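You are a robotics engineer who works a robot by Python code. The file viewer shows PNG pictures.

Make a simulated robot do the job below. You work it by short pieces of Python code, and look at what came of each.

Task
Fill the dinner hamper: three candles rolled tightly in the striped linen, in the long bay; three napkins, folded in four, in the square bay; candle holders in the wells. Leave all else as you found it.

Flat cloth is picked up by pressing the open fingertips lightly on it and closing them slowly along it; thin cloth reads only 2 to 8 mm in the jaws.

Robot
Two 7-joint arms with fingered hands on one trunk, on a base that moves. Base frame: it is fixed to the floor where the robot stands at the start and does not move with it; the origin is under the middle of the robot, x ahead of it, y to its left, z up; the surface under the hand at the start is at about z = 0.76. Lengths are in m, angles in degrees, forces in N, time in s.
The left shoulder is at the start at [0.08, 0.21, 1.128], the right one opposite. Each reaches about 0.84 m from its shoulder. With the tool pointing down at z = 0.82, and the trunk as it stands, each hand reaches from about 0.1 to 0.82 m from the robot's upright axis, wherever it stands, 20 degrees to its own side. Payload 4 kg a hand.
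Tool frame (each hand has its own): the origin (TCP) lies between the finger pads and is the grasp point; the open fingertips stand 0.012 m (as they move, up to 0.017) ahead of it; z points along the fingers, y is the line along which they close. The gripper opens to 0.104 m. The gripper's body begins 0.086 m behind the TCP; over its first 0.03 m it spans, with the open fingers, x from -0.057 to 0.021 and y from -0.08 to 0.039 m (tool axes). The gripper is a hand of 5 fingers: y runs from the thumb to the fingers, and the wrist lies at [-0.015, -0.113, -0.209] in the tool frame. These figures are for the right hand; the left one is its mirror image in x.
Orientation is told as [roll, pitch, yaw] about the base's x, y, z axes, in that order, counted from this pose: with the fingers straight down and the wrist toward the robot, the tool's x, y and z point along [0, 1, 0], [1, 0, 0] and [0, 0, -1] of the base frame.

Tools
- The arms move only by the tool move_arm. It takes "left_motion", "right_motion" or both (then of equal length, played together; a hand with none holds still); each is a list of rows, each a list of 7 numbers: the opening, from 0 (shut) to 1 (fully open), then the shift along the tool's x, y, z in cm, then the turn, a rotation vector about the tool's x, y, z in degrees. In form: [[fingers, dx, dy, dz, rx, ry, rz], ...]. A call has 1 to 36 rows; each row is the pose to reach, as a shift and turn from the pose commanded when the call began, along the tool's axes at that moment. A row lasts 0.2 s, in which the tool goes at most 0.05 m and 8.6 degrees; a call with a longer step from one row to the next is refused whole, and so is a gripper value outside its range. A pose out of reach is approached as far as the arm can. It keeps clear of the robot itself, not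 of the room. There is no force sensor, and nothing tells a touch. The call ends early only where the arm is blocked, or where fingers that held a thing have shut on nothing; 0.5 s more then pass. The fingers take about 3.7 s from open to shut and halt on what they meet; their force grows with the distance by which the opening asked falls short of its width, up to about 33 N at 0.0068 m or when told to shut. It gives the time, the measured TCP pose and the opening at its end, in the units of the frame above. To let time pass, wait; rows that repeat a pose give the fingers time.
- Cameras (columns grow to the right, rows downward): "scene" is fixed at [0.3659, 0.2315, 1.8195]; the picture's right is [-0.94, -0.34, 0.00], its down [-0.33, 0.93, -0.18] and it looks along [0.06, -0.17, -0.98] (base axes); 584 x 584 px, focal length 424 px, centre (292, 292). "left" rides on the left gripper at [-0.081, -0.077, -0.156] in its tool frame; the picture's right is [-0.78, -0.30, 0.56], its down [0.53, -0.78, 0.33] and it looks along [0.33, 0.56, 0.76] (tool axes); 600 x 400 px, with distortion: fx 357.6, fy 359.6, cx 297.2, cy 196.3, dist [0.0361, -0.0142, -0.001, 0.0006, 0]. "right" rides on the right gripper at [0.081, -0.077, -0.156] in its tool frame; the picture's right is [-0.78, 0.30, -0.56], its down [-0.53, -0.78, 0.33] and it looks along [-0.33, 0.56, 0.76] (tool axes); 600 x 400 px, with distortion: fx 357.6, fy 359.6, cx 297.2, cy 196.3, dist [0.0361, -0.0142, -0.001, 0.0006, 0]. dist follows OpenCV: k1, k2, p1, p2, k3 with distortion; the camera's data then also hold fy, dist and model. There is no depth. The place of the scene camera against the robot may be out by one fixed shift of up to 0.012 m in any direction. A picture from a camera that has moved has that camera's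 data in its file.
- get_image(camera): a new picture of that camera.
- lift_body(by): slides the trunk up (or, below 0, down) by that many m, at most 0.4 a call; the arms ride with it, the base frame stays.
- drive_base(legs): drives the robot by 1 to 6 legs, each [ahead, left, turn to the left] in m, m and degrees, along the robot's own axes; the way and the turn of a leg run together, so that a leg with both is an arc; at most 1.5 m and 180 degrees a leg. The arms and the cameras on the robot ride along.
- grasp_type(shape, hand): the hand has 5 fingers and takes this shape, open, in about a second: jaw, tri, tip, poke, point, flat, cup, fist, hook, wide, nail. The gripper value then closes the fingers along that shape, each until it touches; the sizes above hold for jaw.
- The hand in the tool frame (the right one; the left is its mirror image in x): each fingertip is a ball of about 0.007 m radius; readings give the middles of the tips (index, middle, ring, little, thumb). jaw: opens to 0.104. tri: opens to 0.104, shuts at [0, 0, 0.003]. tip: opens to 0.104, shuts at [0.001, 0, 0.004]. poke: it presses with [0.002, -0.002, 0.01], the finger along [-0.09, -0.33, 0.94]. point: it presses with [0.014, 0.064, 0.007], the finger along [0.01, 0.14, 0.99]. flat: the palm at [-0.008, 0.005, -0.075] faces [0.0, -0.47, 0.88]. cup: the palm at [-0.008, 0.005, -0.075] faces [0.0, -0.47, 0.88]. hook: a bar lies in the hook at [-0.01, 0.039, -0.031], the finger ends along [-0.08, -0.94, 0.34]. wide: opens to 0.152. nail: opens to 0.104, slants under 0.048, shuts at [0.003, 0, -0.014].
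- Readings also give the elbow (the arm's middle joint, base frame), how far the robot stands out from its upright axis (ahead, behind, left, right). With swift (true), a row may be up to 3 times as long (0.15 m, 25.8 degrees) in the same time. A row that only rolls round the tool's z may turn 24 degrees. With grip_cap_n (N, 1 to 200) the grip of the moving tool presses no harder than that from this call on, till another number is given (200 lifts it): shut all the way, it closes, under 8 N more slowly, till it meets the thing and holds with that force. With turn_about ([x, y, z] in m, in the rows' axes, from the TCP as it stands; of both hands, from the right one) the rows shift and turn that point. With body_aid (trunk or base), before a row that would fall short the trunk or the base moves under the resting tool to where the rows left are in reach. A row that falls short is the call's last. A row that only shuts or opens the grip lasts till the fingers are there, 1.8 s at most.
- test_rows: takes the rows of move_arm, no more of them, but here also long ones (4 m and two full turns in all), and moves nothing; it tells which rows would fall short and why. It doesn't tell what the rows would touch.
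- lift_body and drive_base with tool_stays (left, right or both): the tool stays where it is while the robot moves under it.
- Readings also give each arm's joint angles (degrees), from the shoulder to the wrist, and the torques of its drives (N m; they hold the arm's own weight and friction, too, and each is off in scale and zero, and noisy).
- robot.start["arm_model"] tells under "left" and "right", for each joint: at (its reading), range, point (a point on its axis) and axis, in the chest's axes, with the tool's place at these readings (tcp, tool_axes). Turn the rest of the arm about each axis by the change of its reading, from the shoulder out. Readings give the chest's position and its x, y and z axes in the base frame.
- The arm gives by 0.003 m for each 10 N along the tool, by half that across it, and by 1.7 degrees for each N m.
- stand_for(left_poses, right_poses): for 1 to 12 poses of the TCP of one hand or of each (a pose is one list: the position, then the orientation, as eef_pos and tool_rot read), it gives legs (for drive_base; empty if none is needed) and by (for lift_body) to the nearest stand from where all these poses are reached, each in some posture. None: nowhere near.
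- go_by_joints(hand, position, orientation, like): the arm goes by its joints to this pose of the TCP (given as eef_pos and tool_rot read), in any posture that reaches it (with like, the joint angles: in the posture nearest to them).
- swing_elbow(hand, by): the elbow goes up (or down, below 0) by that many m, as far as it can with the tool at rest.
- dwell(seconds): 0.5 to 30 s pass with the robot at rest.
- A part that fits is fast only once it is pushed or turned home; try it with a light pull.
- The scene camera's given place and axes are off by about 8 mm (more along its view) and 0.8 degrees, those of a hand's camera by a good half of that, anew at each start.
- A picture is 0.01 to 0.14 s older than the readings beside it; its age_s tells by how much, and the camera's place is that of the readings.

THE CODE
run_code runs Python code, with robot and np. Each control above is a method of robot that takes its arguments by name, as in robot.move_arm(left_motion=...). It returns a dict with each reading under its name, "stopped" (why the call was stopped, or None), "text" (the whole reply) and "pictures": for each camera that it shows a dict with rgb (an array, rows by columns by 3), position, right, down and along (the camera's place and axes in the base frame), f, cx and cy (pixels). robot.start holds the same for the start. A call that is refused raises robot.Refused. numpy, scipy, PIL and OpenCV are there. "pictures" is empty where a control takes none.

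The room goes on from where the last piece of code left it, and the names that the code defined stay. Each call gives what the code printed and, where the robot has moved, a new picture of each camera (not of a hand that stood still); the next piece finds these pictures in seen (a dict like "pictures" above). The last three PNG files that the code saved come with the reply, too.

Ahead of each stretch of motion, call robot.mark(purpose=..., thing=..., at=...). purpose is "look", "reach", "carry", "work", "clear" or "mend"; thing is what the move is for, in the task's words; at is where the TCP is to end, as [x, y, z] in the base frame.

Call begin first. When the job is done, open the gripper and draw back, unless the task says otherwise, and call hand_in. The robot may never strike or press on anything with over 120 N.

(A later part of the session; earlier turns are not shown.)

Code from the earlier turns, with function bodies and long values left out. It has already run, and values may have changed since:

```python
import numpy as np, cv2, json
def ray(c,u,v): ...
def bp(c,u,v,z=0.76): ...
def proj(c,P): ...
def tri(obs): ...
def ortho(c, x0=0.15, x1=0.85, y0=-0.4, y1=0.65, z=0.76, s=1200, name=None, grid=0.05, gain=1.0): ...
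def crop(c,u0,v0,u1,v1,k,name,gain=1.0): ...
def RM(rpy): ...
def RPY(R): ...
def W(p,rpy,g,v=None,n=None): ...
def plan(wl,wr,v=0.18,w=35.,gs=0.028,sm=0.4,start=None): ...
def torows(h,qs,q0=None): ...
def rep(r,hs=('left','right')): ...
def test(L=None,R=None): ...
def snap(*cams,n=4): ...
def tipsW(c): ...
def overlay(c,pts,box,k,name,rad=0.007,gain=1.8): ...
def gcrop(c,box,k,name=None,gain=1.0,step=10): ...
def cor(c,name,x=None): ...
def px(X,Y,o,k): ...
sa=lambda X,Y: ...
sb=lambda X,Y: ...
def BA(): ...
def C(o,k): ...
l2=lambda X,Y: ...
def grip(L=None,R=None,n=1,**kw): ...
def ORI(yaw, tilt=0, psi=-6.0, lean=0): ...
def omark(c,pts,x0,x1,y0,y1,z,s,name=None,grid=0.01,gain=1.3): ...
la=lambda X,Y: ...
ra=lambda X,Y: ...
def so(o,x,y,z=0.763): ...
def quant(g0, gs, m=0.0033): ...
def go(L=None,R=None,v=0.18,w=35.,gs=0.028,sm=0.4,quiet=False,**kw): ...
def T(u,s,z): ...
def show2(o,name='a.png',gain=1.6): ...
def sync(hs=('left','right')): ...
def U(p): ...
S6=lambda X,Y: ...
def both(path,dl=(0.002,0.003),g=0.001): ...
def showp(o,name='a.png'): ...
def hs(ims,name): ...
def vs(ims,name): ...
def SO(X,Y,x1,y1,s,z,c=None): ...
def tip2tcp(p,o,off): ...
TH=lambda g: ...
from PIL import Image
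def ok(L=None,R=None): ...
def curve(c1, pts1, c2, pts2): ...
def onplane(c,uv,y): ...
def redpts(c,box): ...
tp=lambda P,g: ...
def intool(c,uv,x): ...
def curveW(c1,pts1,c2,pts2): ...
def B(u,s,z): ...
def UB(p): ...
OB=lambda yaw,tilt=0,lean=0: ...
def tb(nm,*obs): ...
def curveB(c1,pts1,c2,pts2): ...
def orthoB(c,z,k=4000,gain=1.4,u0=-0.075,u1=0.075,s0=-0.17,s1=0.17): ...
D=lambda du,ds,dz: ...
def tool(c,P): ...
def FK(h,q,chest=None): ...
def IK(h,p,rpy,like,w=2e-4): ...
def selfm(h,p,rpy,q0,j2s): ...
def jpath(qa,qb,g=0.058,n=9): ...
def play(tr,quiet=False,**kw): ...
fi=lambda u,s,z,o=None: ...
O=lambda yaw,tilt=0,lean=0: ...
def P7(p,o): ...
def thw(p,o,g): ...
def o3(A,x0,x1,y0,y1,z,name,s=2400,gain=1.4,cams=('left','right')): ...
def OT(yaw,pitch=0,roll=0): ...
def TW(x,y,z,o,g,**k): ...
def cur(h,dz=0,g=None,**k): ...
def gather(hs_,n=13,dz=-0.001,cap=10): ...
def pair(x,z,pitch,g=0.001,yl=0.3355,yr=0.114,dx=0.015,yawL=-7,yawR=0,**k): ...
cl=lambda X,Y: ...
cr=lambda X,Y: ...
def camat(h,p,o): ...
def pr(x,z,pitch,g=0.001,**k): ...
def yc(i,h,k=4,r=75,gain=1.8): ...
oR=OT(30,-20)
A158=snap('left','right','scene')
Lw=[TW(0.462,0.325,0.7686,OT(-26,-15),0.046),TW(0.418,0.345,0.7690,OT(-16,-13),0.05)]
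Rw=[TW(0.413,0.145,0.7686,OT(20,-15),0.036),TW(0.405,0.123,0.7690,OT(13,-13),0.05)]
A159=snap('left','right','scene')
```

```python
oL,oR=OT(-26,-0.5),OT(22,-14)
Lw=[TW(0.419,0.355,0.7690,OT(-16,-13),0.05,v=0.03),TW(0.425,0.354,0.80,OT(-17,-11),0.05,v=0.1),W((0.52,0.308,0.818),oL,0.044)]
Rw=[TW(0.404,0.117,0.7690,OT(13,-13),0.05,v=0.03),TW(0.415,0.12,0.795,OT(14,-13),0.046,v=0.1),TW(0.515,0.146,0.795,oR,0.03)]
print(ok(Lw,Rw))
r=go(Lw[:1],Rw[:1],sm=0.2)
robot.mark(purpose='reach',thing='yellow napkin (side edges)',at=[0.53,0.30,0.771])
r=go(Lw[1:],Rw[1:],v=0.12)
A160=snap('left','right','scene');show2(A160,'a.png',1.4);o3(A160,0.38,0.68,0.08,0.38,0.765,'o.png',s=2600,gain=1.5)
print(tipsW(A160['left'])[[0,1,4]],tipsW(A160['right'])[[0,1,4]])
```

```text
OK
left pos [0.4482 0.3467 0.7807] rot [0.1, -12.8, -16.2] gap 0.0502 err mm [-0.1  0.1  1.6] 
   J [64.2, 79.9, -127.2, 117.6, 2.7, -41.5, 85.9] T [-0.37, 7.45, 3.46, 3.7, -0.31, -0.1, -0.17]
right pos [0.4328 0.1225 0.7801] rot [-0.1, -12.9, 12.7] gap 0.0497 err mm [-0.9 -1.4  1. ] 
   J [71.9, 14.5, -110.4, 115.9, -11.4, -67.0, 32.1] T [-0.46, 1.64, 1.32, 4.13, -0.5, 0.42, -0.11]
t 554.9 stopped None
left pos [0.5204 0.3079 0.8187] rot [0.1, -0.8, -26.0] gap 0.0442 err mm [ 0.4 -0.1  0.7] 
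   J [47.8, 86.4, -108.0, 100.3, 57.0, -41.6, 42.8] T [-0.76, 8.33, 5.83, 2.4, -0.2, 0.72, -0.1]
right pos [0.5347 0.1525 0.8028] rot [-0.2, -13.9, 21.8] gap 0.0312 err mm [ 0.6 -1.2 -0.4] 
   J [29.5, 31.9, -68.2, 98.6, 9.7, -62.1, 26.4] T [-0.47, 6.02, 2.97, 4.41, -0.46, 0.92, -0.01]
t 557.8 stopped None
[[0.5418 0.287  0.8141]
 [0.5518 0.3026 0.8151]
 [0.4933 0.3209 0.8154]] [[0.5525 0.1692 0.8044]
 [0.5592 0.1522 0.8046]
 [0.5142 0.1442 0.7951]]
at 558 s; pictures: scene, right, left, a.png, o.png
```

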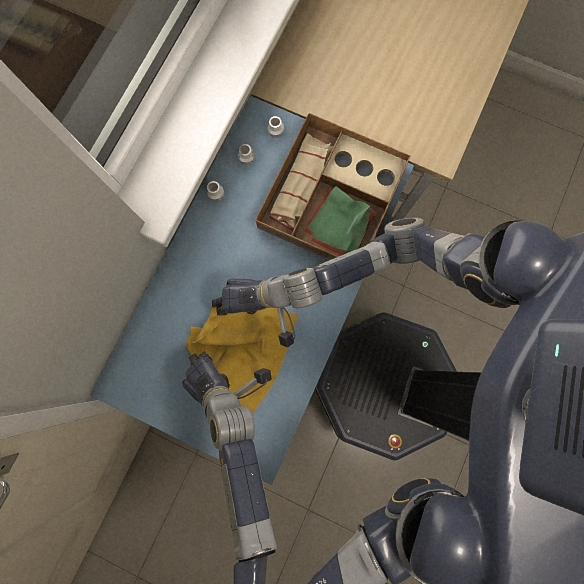

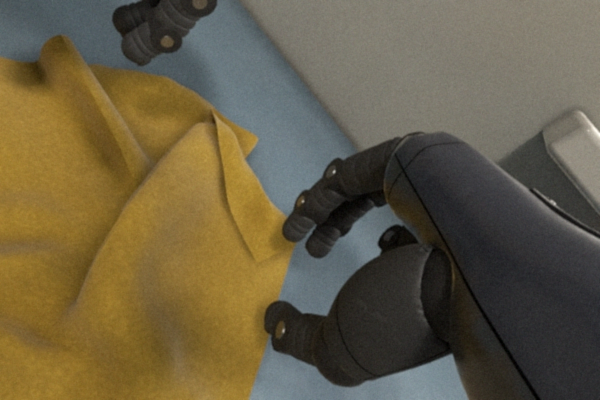

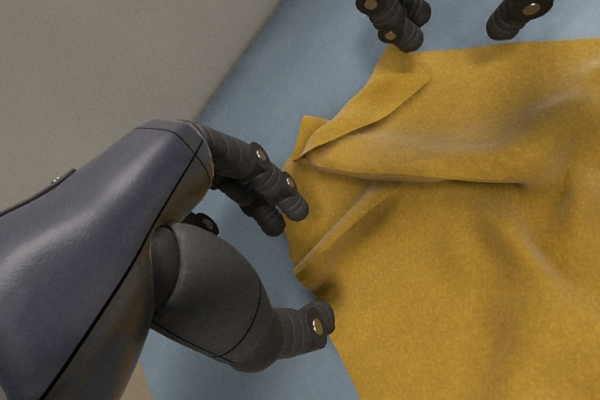

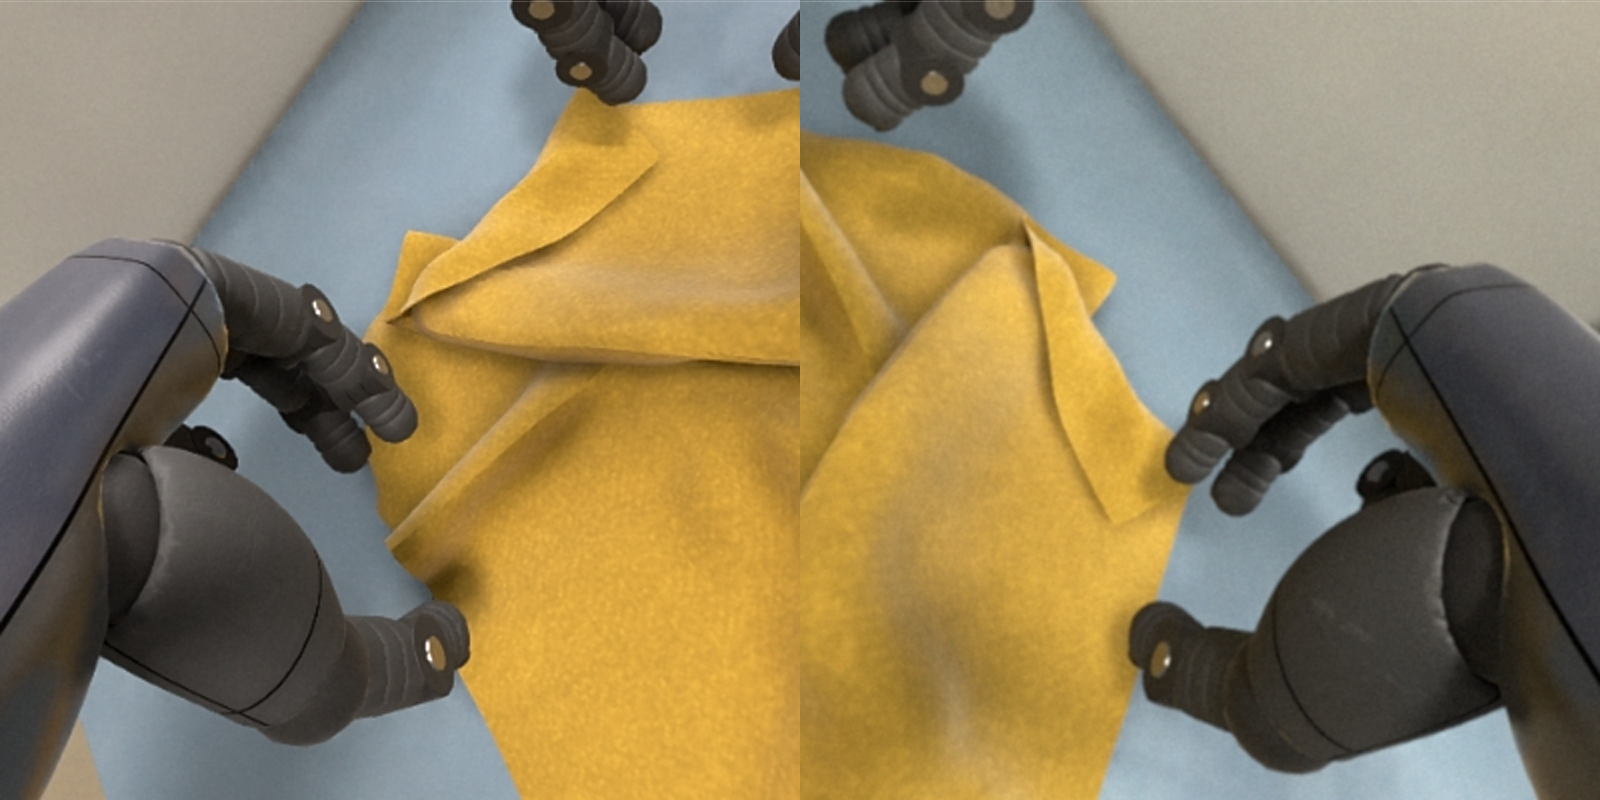

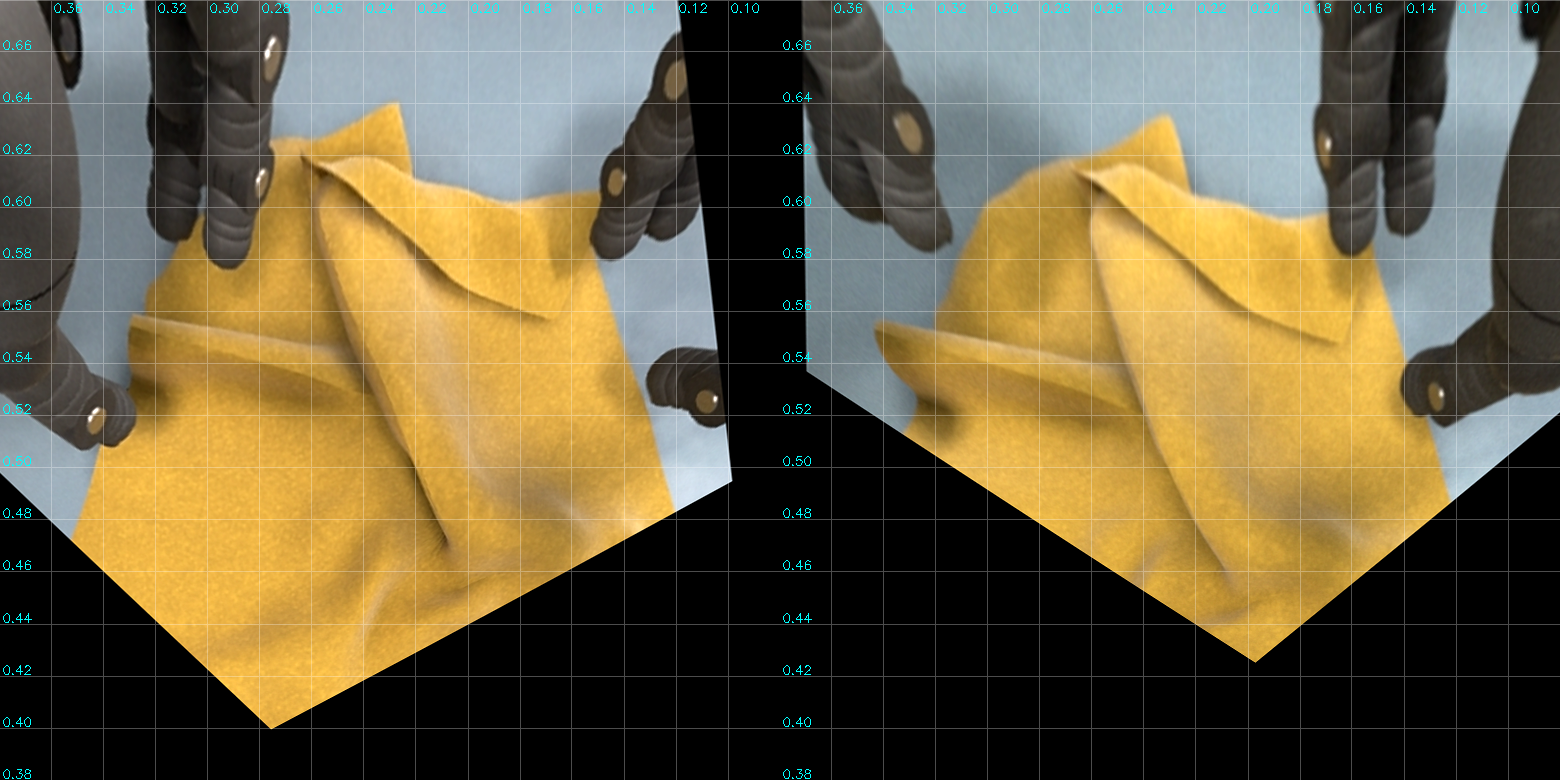

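```python
print(tri([(A160['left'],294,271),(A160['right'],60,36)]))
oL,oR=OT(-24,-0.3),OT(25,-19)
Lw=[W((0.541,0.306,0.805),oL,0.048,v=0.07),W((0.541,0.306,0.7706),oL,0.048,v=0.05)]
Rw=[TW(0.530,0.158,0.785,oR,0.03,v=0.07),TW(0.531,0.158,0.7678,oR,0.03,v=0.05)]
r=go(Lw,Rw,sm=0.2)
robot.mark(purpose='work',thing='yellow napkin (spread it flat)',at=[0.555,0.12,0.778])
r=go([W((0.556,0.337,0.7704),OT(-9,-0.3),0.076)],[TW(0.535,0.116,0.7680,OT(15,-19),0.03)],v=0.03,gs=0.015,sm=0.3)
A161=snap('left','right','scene');show2(A161,'a.png',1.4);o3(A161,0.44,0.72,0.06,0.40,0.765,'o.png',s=2300,gain=1.5);ortho(A161['scene'],0.34,0.76,0.02,0.44,0.764,2400,'s.png',grid=0.02,gain=1.7)
```

```text
(array([0.537 , 0.3226, 0.7876]), [0.003940921709030906, 0.003940921709031003])
left pos [0.5413 0.3058 0.7725] rot [0.2, -0.4, -24.3] gap 0.0476 err mm [ 0.3 -0.2  1.9] 
   J [43.6, 80.5, -111.3, 91.9, 51.7, -38.5, 44.6] T [0.13, 8.37, 4.84, 3.13, -0.18, 0.34, -0.1]
right pos [0.5486 0.1653 0.7789] rot [0.0, -18.8, 24.9] gap 0.0312 err mm [-0.4 -1.1  1.1] 
   J [31.0, 28.8, -70.2, 93.2, 7.9, -49.5, 23.5] T [-0.61, 5.13, 2.76, 4.09, -0.25, 0.66, -0.08]
t 559.6 stopped None
left pos [0.5559 0.3363 0.7727] rot [-0.2, -0.3, -9.2] gap 0.0634 err mm [-0.1 -0.7  2.3] 
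   J [45.1, 77.2, -107.8, 91.2, 43.8, -47.7, 57.8] T [-0.33, 9.67, 4.79, 2.54, -0.37, 0.32, -0.11]
right pos [0.5537 0.1211 0.7795] rot [0.0, -18.9, 14.9] gap 0.0309 err mm [-0.4 -0.   1.5] 
   J [34.9, 24.5, -68.6, 96.0, -0.4, -52.9, 28.3] T [-0.65, 4.44, 2.3, 2.69, -0.36, 0.15, -0.1]
t 562.3 stopped None
at 563 s; pictures: scene, right, left, a.png, o.png, s.png
```

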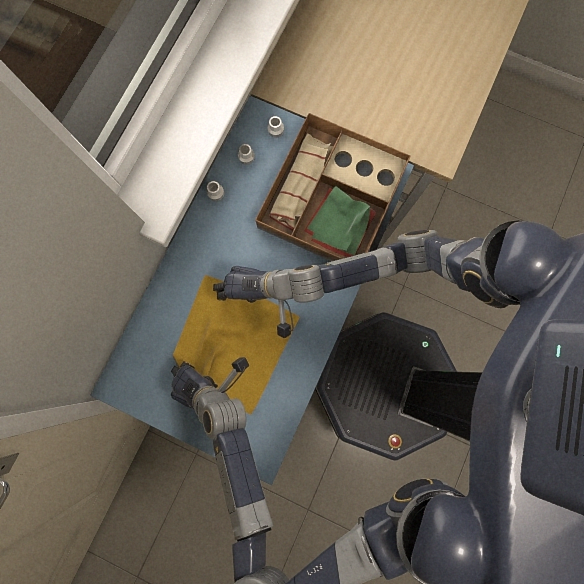

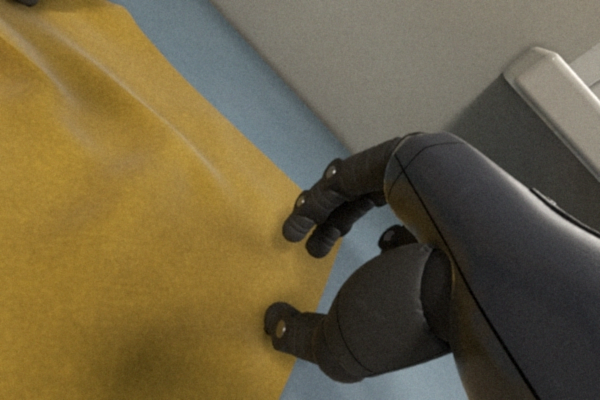

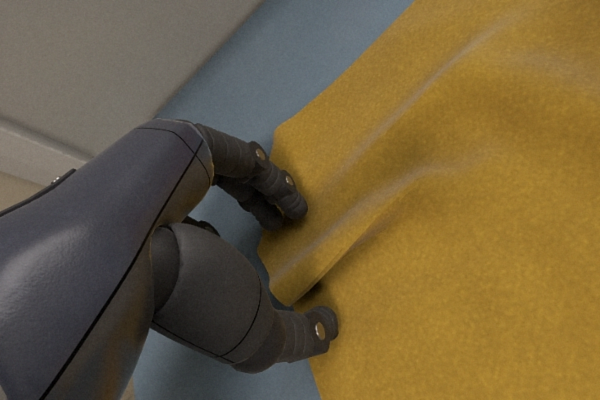

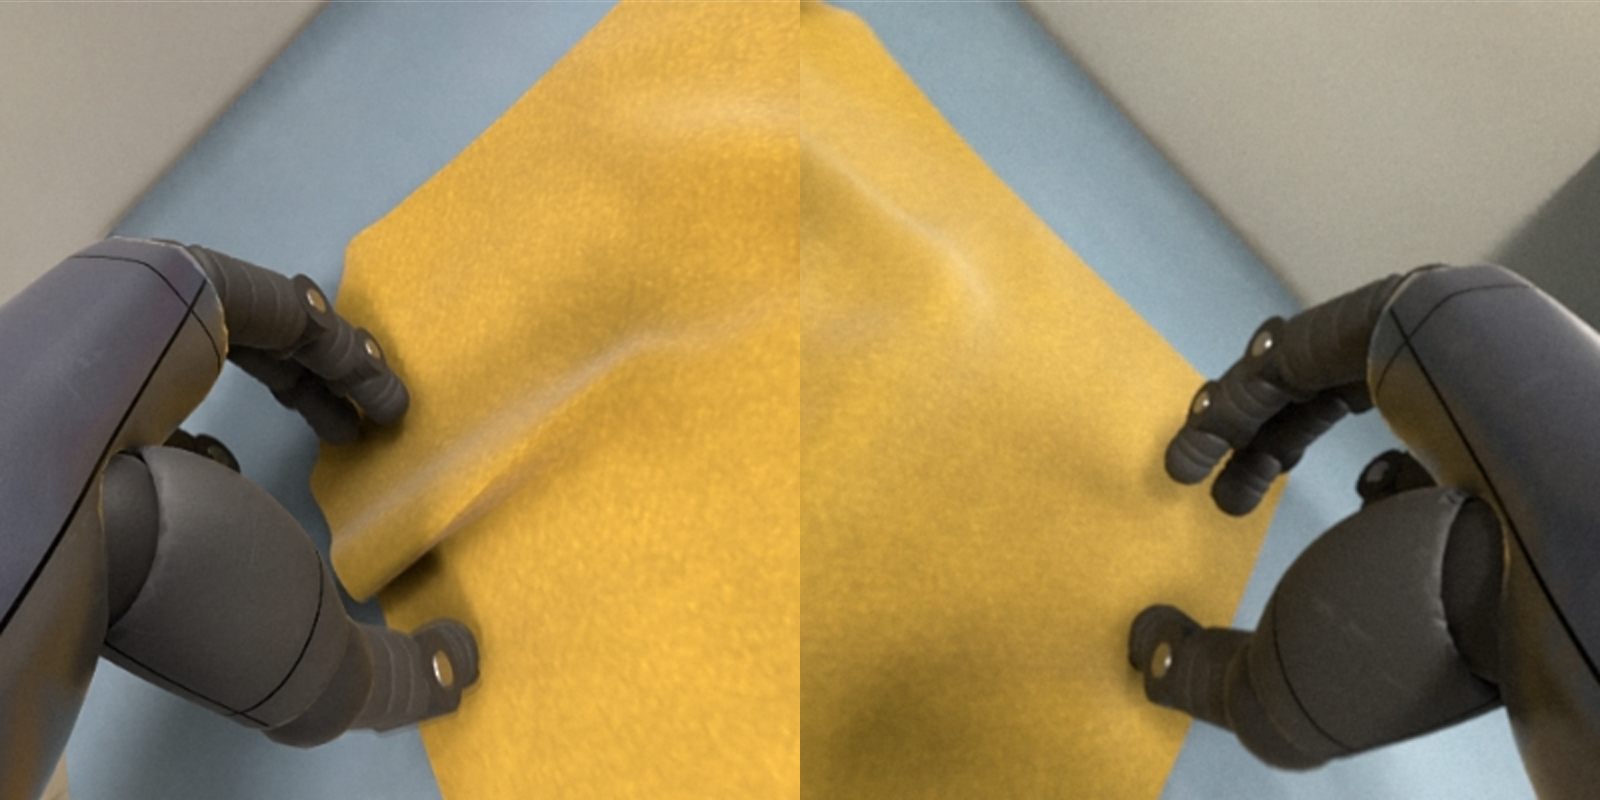

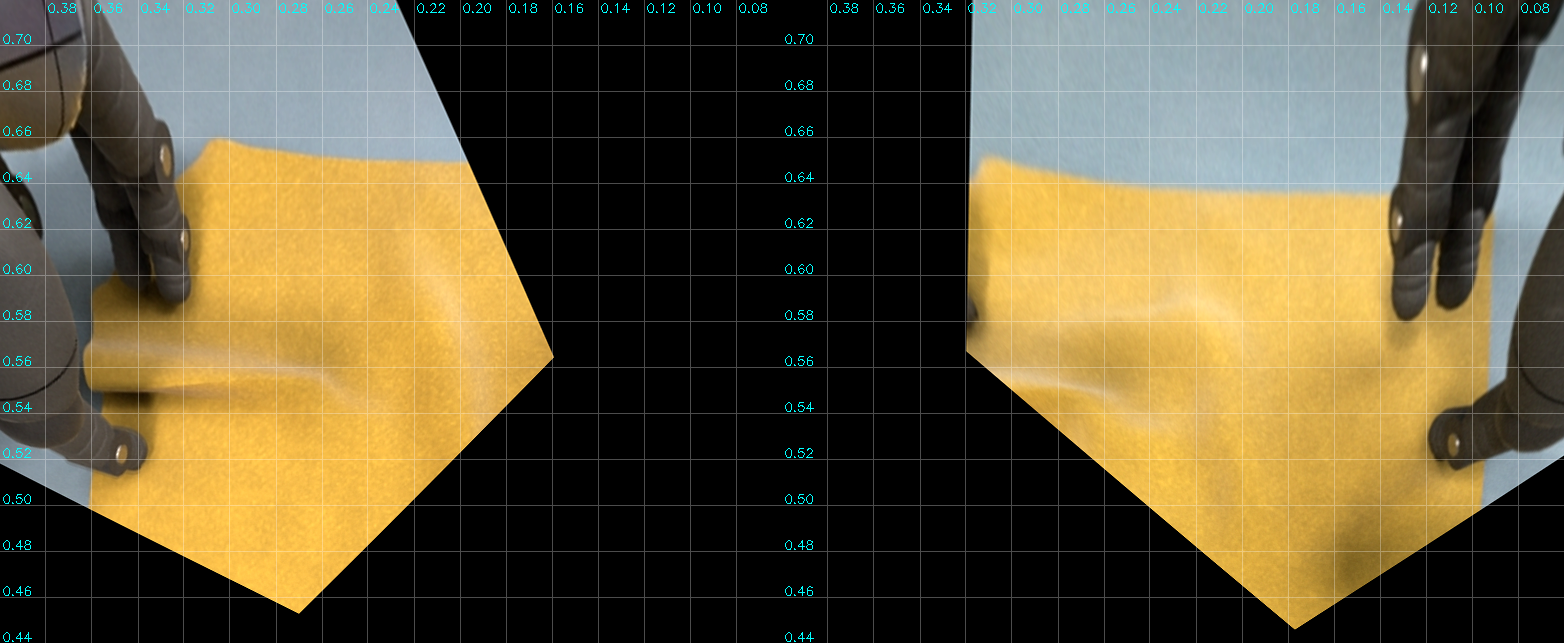

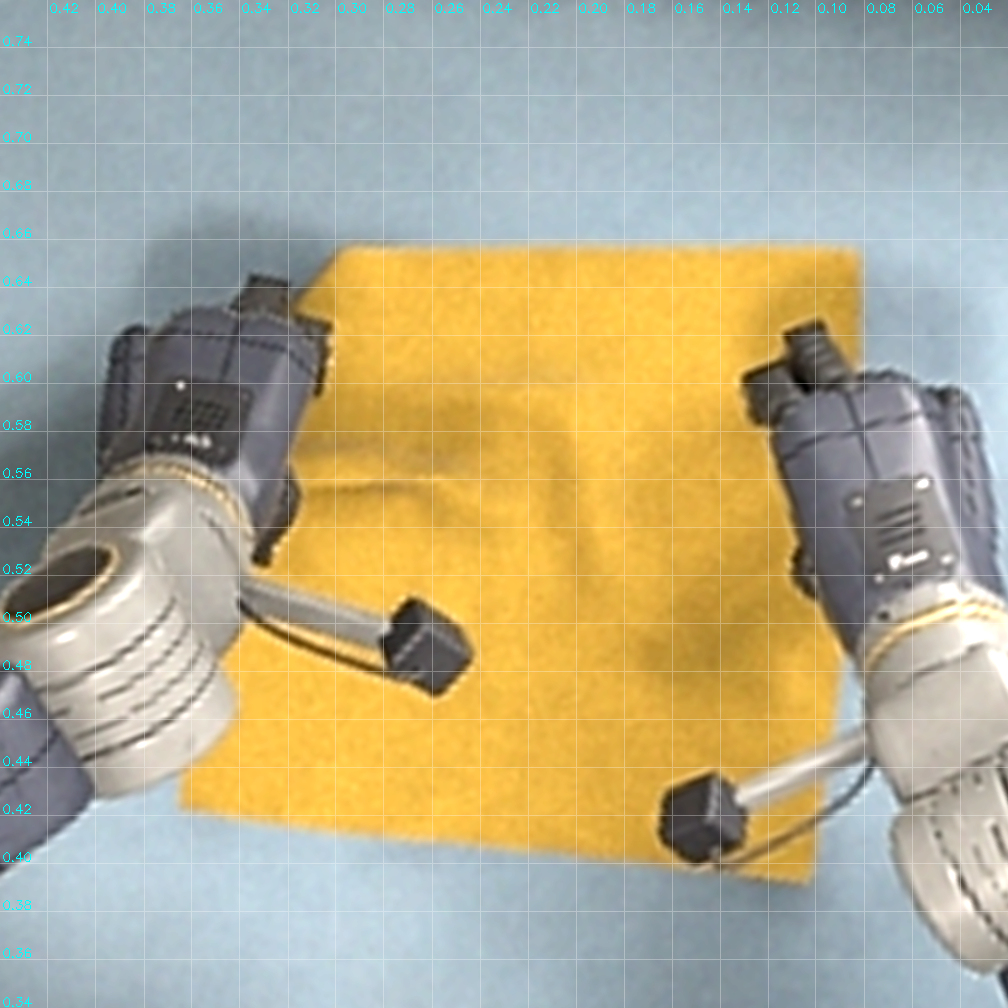

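```python
r=go([W((0.565,0.336,0.7714),OT(-8,-0.3),0.092,n=7)],None,sm=0.2,grip_cap_n=20)
robot.mark(purpose='reach',thing='yellow napkin (middles of the side edges)',at=[0.513,0.124,0.7706])
oL,oR=OT(-9,-0.8),OT(-2,-1.2)
Lw=[W((0.563,0.336,0.79),OT(-8,-0.5),0.09,v=0.07),W((0.543,0.342,0.795),oL,0.056)]
Rw=[cur('right',0.014,v=0.07),W((0.513,0.124,0.792),oR,0.056)]
r=go(Lw,Rw,v=0.1,gs=0.035,sm=0.3)
A162=snap('left','right','scene');show2(A162,'a.png',1.4);o3(A162,0.44,0.72,0.06,0.40,0.763,'o.png',s=2300,gain=1.5);ortho(A162['scene'],0.34,0.76,0.02,0.44,0.763,2400,'s.png',grid=0.02,gain=1.7)
```

```text
left pos [0.5655 0.3359 0.772 ] rot [-0.2, -0.4, -8.2] gap 0.0936 err mm [ 0.5 -0.1  0.6] 
   J [43.7, 77.3, -107.7, 89.1, 44.1, -47.4, 58.4] T [-0.77, 9.7, 5.45, 2.85, -0.23, 0.35, -0.12]
t 565.4 stopped None
left pos [0.5433 0.3413 0.7954] rot [-0.1, -0.7, -9.2] gap 0.0562 err mm [ 0.3 -0.7  0.4] 
   J [47.9, 80.5, -107.3, 96.7, 44.9, -49.5, 59.1] T [-0.63, 9.23, 5.79, 2.96, -0.42, 0.38, -0.03]
right pos [0.513  0.1229 0.7913] rot [0.0, -1.0, -2.1] gap 0.0543 err mm [ 0.  -1.1 -0.7] 
   J [17.1, 33.3, -58.7, 96.7, 1.5, -86.7, 46.5] T [-0.48, 7.18, 2.63, 4.37, -0.58, 0.52, -0.04]
t 568.1 stopped None
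at 568 s; pictures: scene, right, left, a.png, o.png, s.png
```

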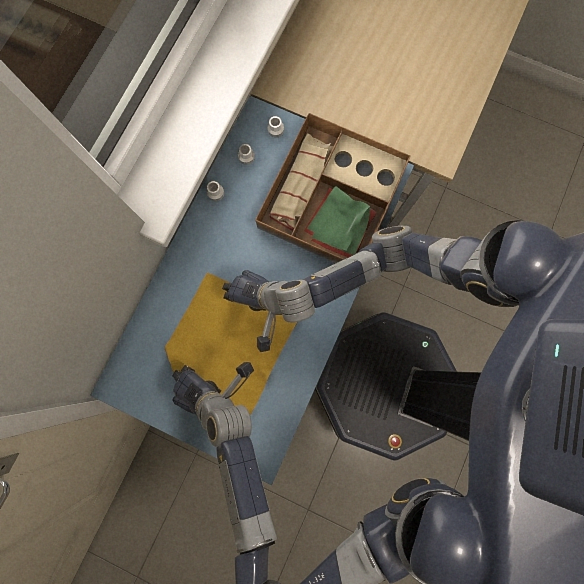

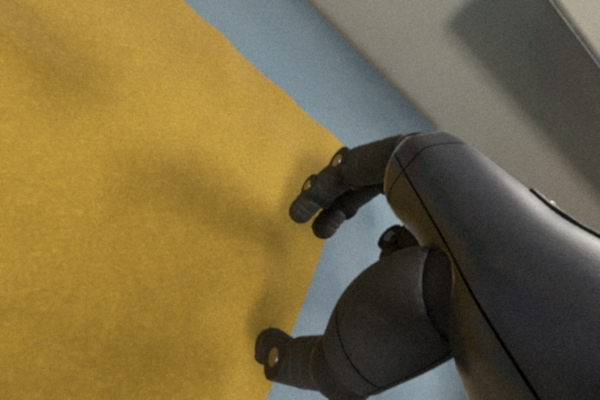

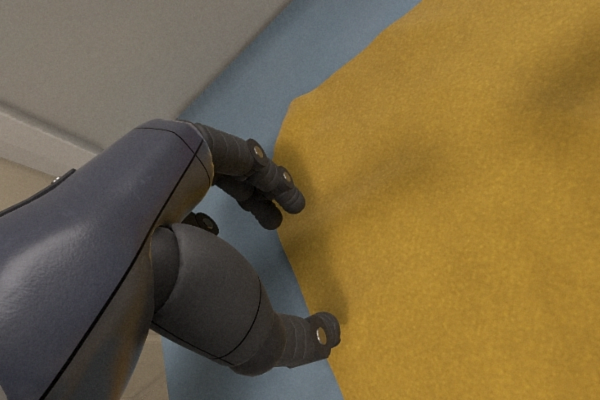

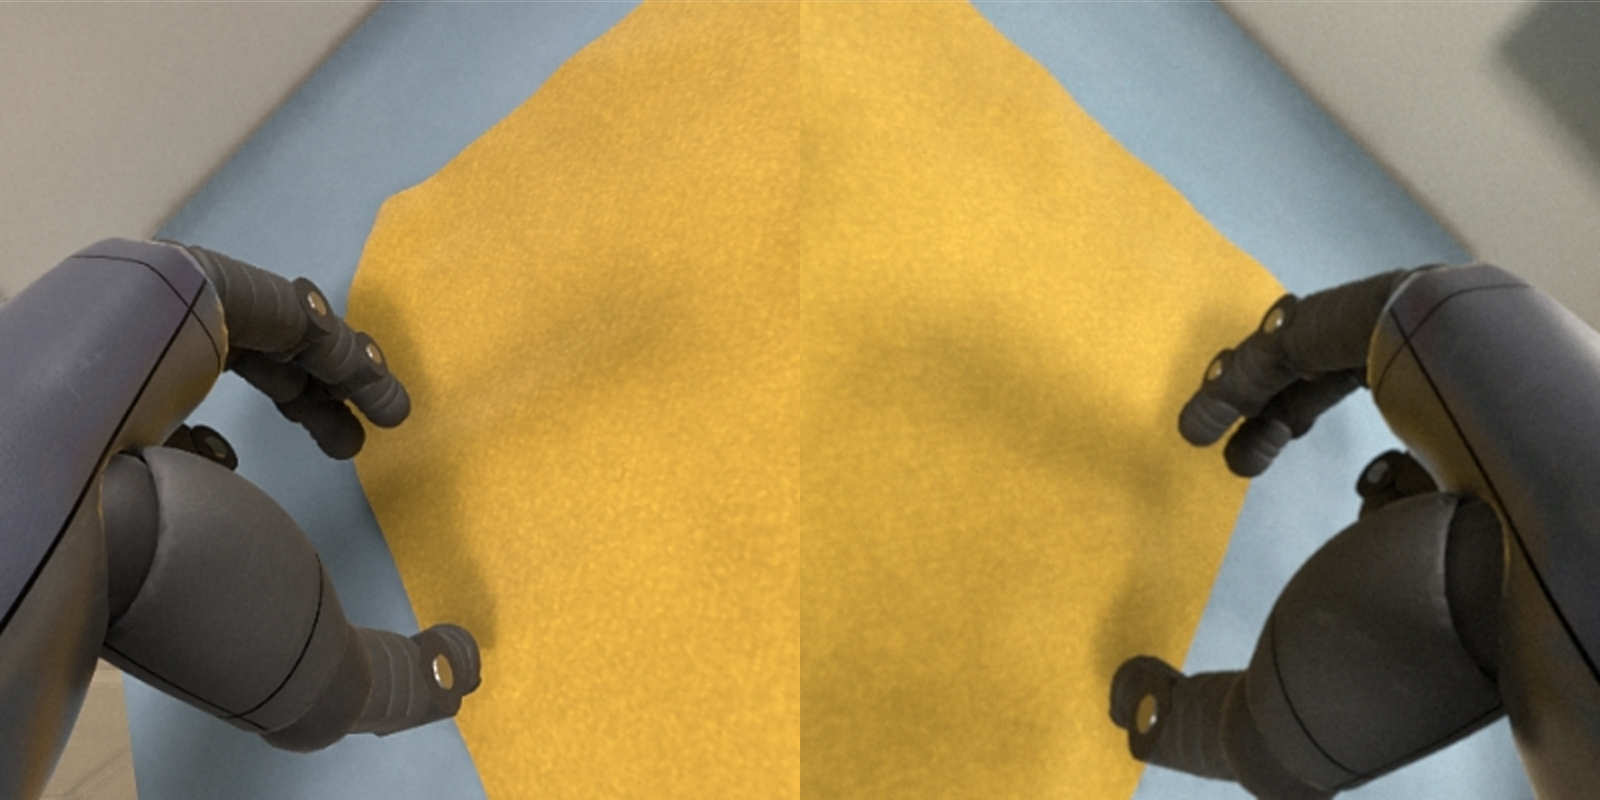

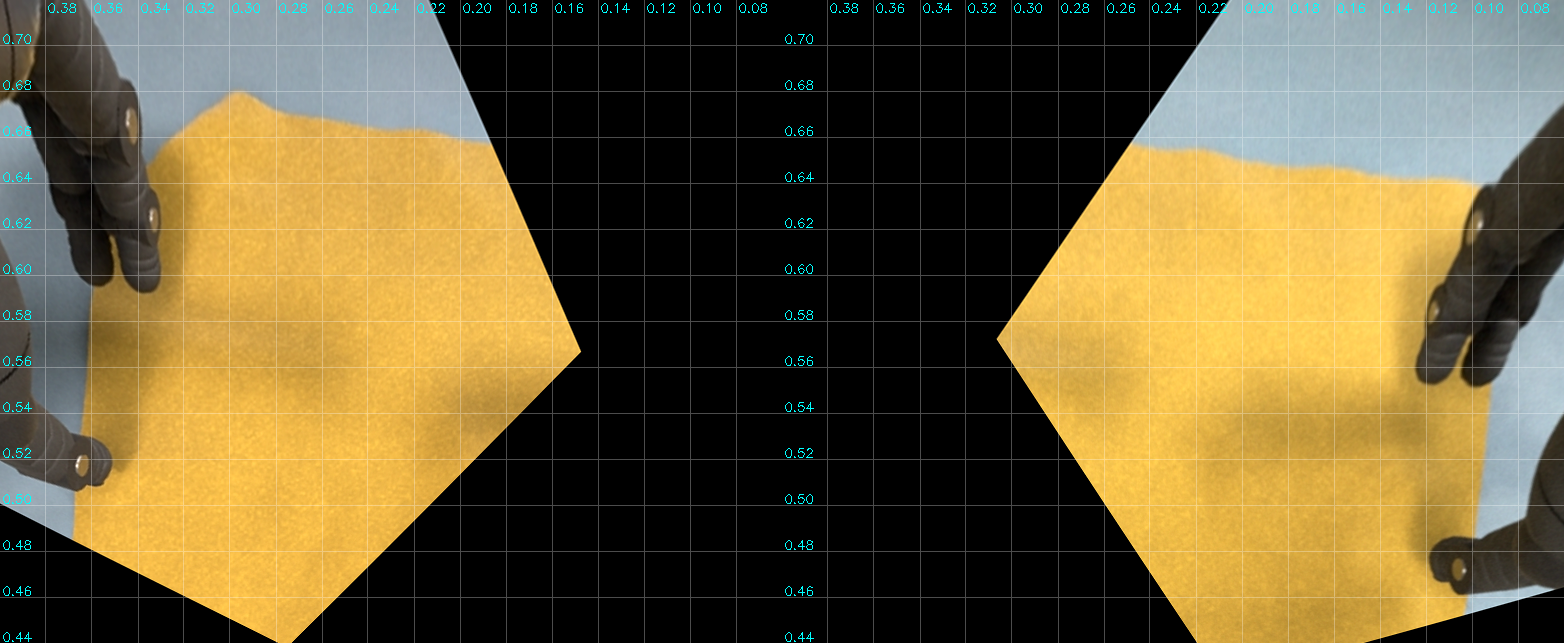

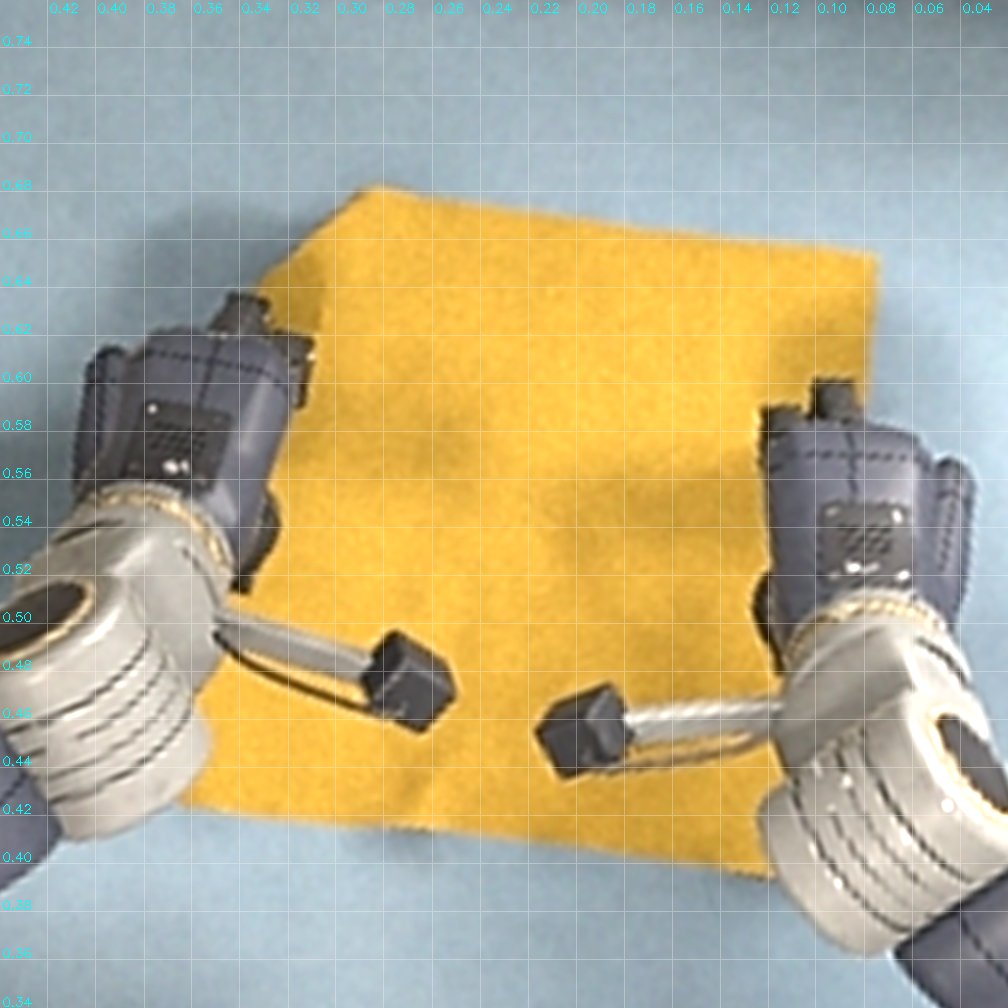

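```python
oL,oR=OT(-10,-0.7),OT(-4,-1.1)
pL,pR=np.array([0.5415,0.341,0]),np.array([0.5125,0.120,0])
r=go([W(pL+[0,0,0.7705],oL,0.056,v=0.05)],[W(pR+[0,0,0.7702],oR,0.056,v=0.05)],sm=0.2)
robot.mark(purpose='work',thing='yellow napkin (first fold)',at=[0.5125,0.12,0.80])
r=go([W(pL+[0,0,0.7700],oL,0.028,n=7),W(pL+[0,0,0.7705],oL,0.001,n=7)],[W(pR+[0,0,0.7698],oR,0.028,n=7),W(pR+[0,0,0.7705],oR,0.001,n=7)],sm=0.0001,grip_cap_n=10)
print(r['left_fingertips'],r['right_fingertips'])
if min(r['left_finger_gap'],r['right_finger_gap'])>0.002:
    r=go([W(pL+[0,0.001,0.815],OT(-10,-3),0.001,v=0.06)],[W(pR+[0,-0.001,0.815],OT(-4,-3),0.001,v=0.06)])
A163=snap('left','right','scene');show2(A163,'a.png',1.4);ortho(A163['scene'],0.34,0.76,0.02,0.44,0.763,2400,'s.png',grid=0.02,gain=1.7)
```

```text
left pos [0.5414 0.3396 0.7726] rot [-0.2, -0.6, -10.2] gap 0.0556 err mm [-0.1 -1.4  2.1] 
   J [47.6, 77.5, -109.2, 94.6, 42.1, -47.2, 58.7] T [-0.56, 8.64, 4.23, 2.37, -0.22, 0.15, -0.22]
right pos [0.5119 0.119  0.7716] rot [0.0, -0.9, -3.8] gap 0.0546 err mm [-0.6 -1.   1.4] 
   J [18.5, 31.4, -60.6, 94.9, -0.4, -84.2, 48.5] T [-0.85, 6.42, 2.7, 3.14, -0.5, 0.27, -0.02]
t 569.3 stopped None
left pos [0.5417 0.3399 0.7715] rot [-0.2, -0.7, -10.2] gap 0.0109 err mm [ 0.2 -1.1  1. ] 
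   J [47.8, 77.3, -109.3, 94.7, 41.8, -47.2, 58.9] T [-0.52, 8.86, 5.05, 3.55, -0.21, 0.32, -0.1]
right pos [0.5124 0.1192 0.7706] rot [-0.1, -1.0, -3.8] gap 0.0099 err mm [-0.1 -0.8  0.1] 
   J [18.5, 31.4, -60.7, 94.8, -0.6, -84.2, 48.5] T [-0.26, 5.7, 2.44, 3.54, -0.46, 0.23, -0.03]
t 575.6 stopped None
[[-0.0083, 0.01, 0.0029], [0.0092, 0.0089, 0.002], [0.0242, -0.0038, -0.0653], [0.0368, -0.0047, -0.0707], [-0.0005, -0.0052, 0.0005]] [[0.007, 0.0101, 0.0032], [-0.0099, 0.0079, 0.001], [-0.0249, -0.0049, -0.0653], [-0.0377, -0.0052, -0.0698], [0.0017, -0.003, 0.0001]]
left pos [0.5417 0.3407 0.8155] rot [-0.1, -2.8, -10.1] gap 0.0062 err mm [ 0.2 -1.3  0.5] 
   J [49.6, 82.0, -105.9, 99.8, 44.5, -49.7, 59.1] T [-0.25, 9.03, 5.82, 2.97, -0.55, 0.43, -0.02]
right pos [0.5124 0.1181 0.8146] rot [0.0, -2.9, -3.8] gap 0.0081 err mm [-0.1 -0.9 -0.4] 
   J [17.0, 34.8, -58.3, 99.8, 0.7, -90.2, 47.9] T [-0.37, 7.4, 2.7, 3.91, -0.63, 0.58, -0.08]
t 577.2 stopped None
at 577 s; pictures: scene, right, left, a.png, s.png
```

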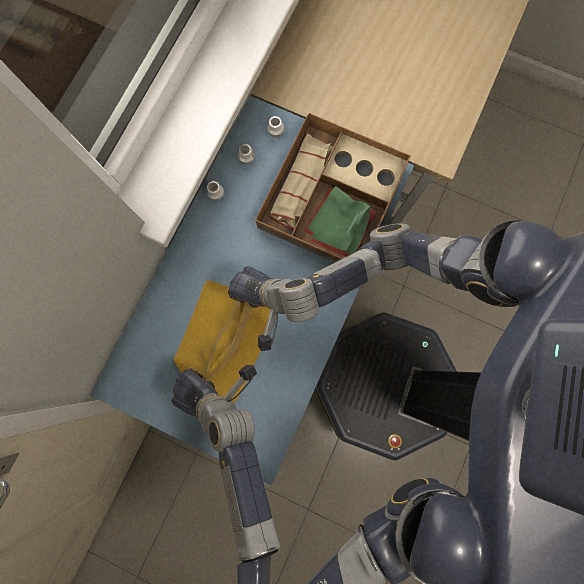

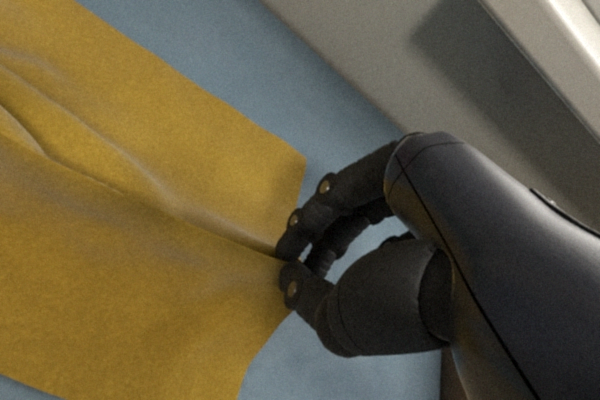

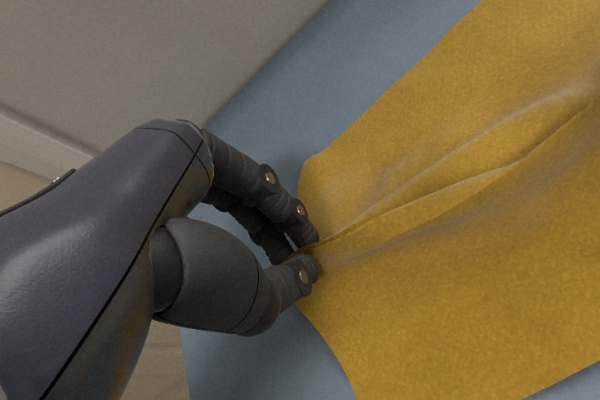

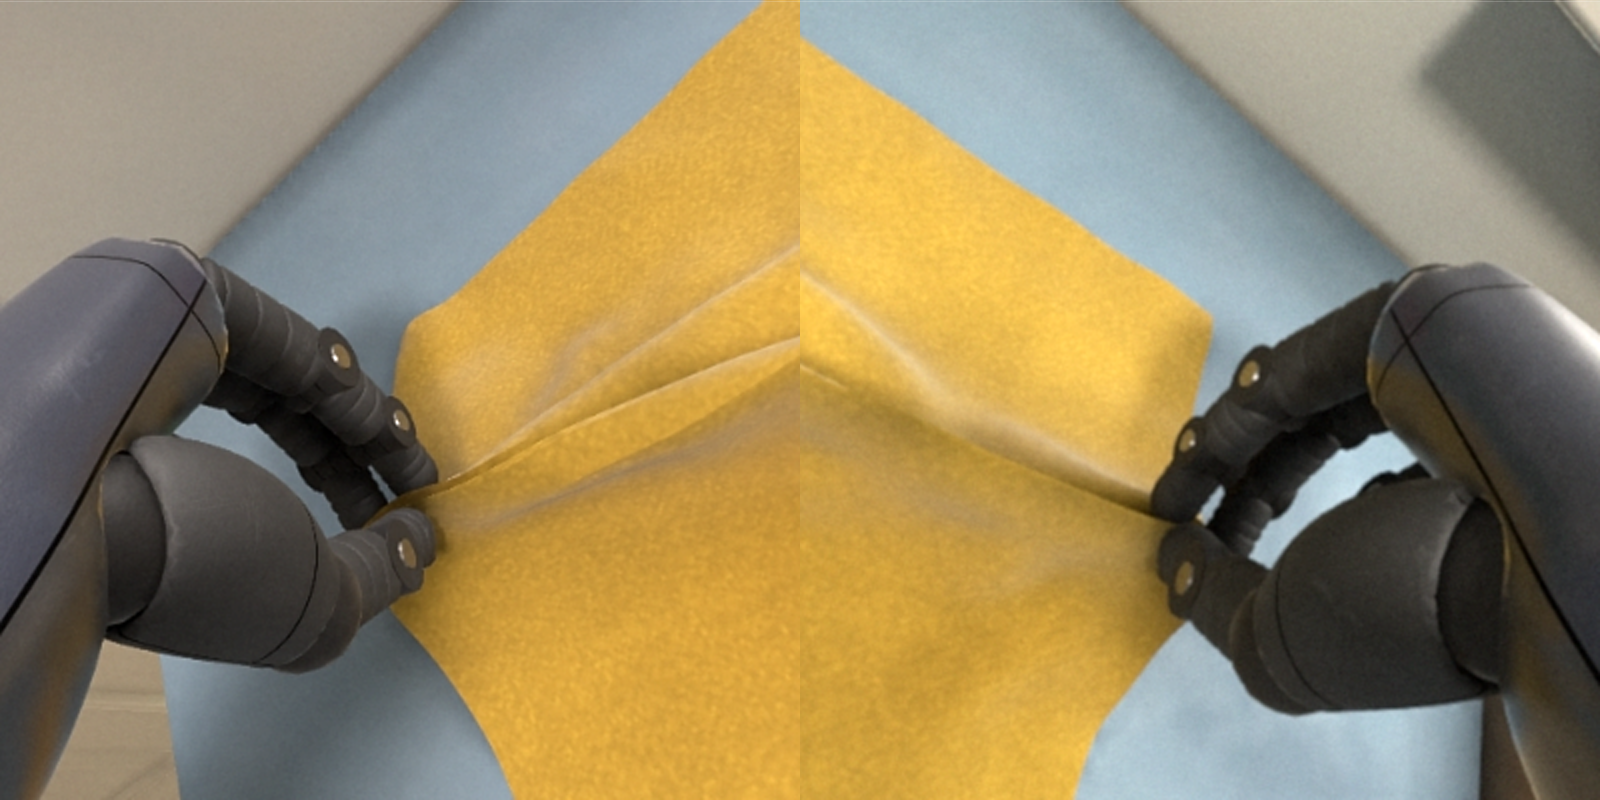

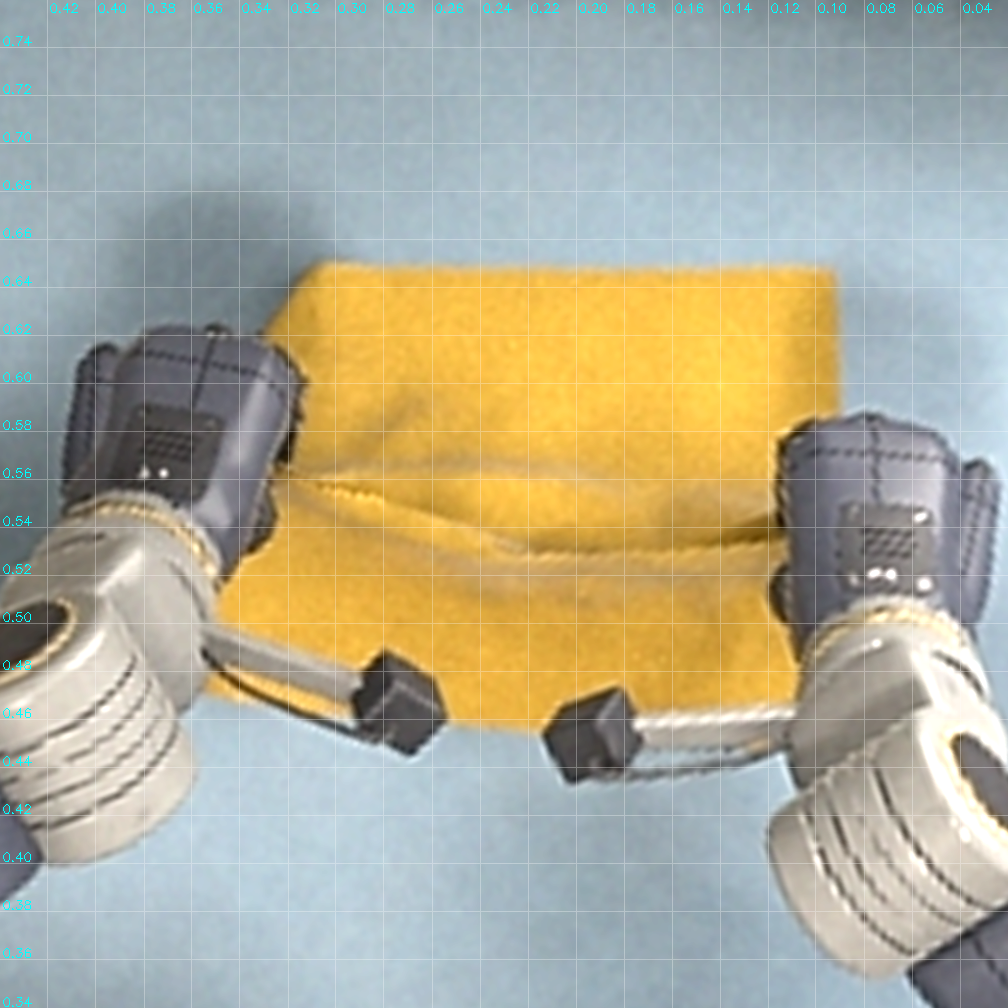

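```python
robot.mark(purpose='mend',thing='yellow napkin (right pinch off the middle)',at=[0.518,0.12,0.79])
r=go([W((0.5415,0.342,0.776),OT(-10,-2),0.001,v=0.05)],[W((0.506,0.120,0.774),OT(-4,-2),0.001,v=0.05)],sm=0.2)
r=go(None,[W((0.508,0.120,0.777),OT(-4,-1),0.024,n=4),W((0.52,0.121,0.795),OT(-4,-0.4),0.046,v=0.06)],sm=0.2,gs=0.035)
A164=snap('left','right','scene');show2(A164,'a.png',1.4);o3(A164,0.40,0.68,0.06,0.40,0.763,'o.png',s=2300,gain=1.5);ortho(A164['scene'],0.34,0.76,0.02,0.44,0.763,2400,'s.png',grid=0.02,gain=1.7)
```

```text
left pos [0.5418 0.3412 0.7762] rot [-0.1, -1.9, -10.0] gap 0.006 err mm [ 0.3 -0.8  0.2] 
   J [48.6, 77.4, -109.2, 95.9, 39.9, -47.2, 60.1] T [-0.78, 8.89, 5.94, 3.25, -0.47, 0.55, -0.08]
right pos [0.5061 0.1189 0.774 ] rot [0.2, -2.1, -3.9] gap 0.0083 err mm [ 0.1 -1.1  0. ] 
   J [19.8, 29.8, -61.8, 97.1, -2.4, -84.2, 48.7] T [-0.78, 6.85, 2.5, 3.57, -0.39, 0.42, -0.09]
t 579.0 stopped None
right pos [0.5202 0.1201 0.7943] rot [-0.1, -0.2, -3.8] gap 0.0429 err mm [ 0.2 -0.9 -0.7] 
   J [16.2, 35.5, -57.9, 94.9, 2.9, -87.9, 47.9] T [-0.2, 7.76, 3.39, 4.43, -0.5, 0.41, -0.07]
t 581.1 stopped None
at 581 s; pictures: scene, right, left, a.png, o.png, s.png
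```

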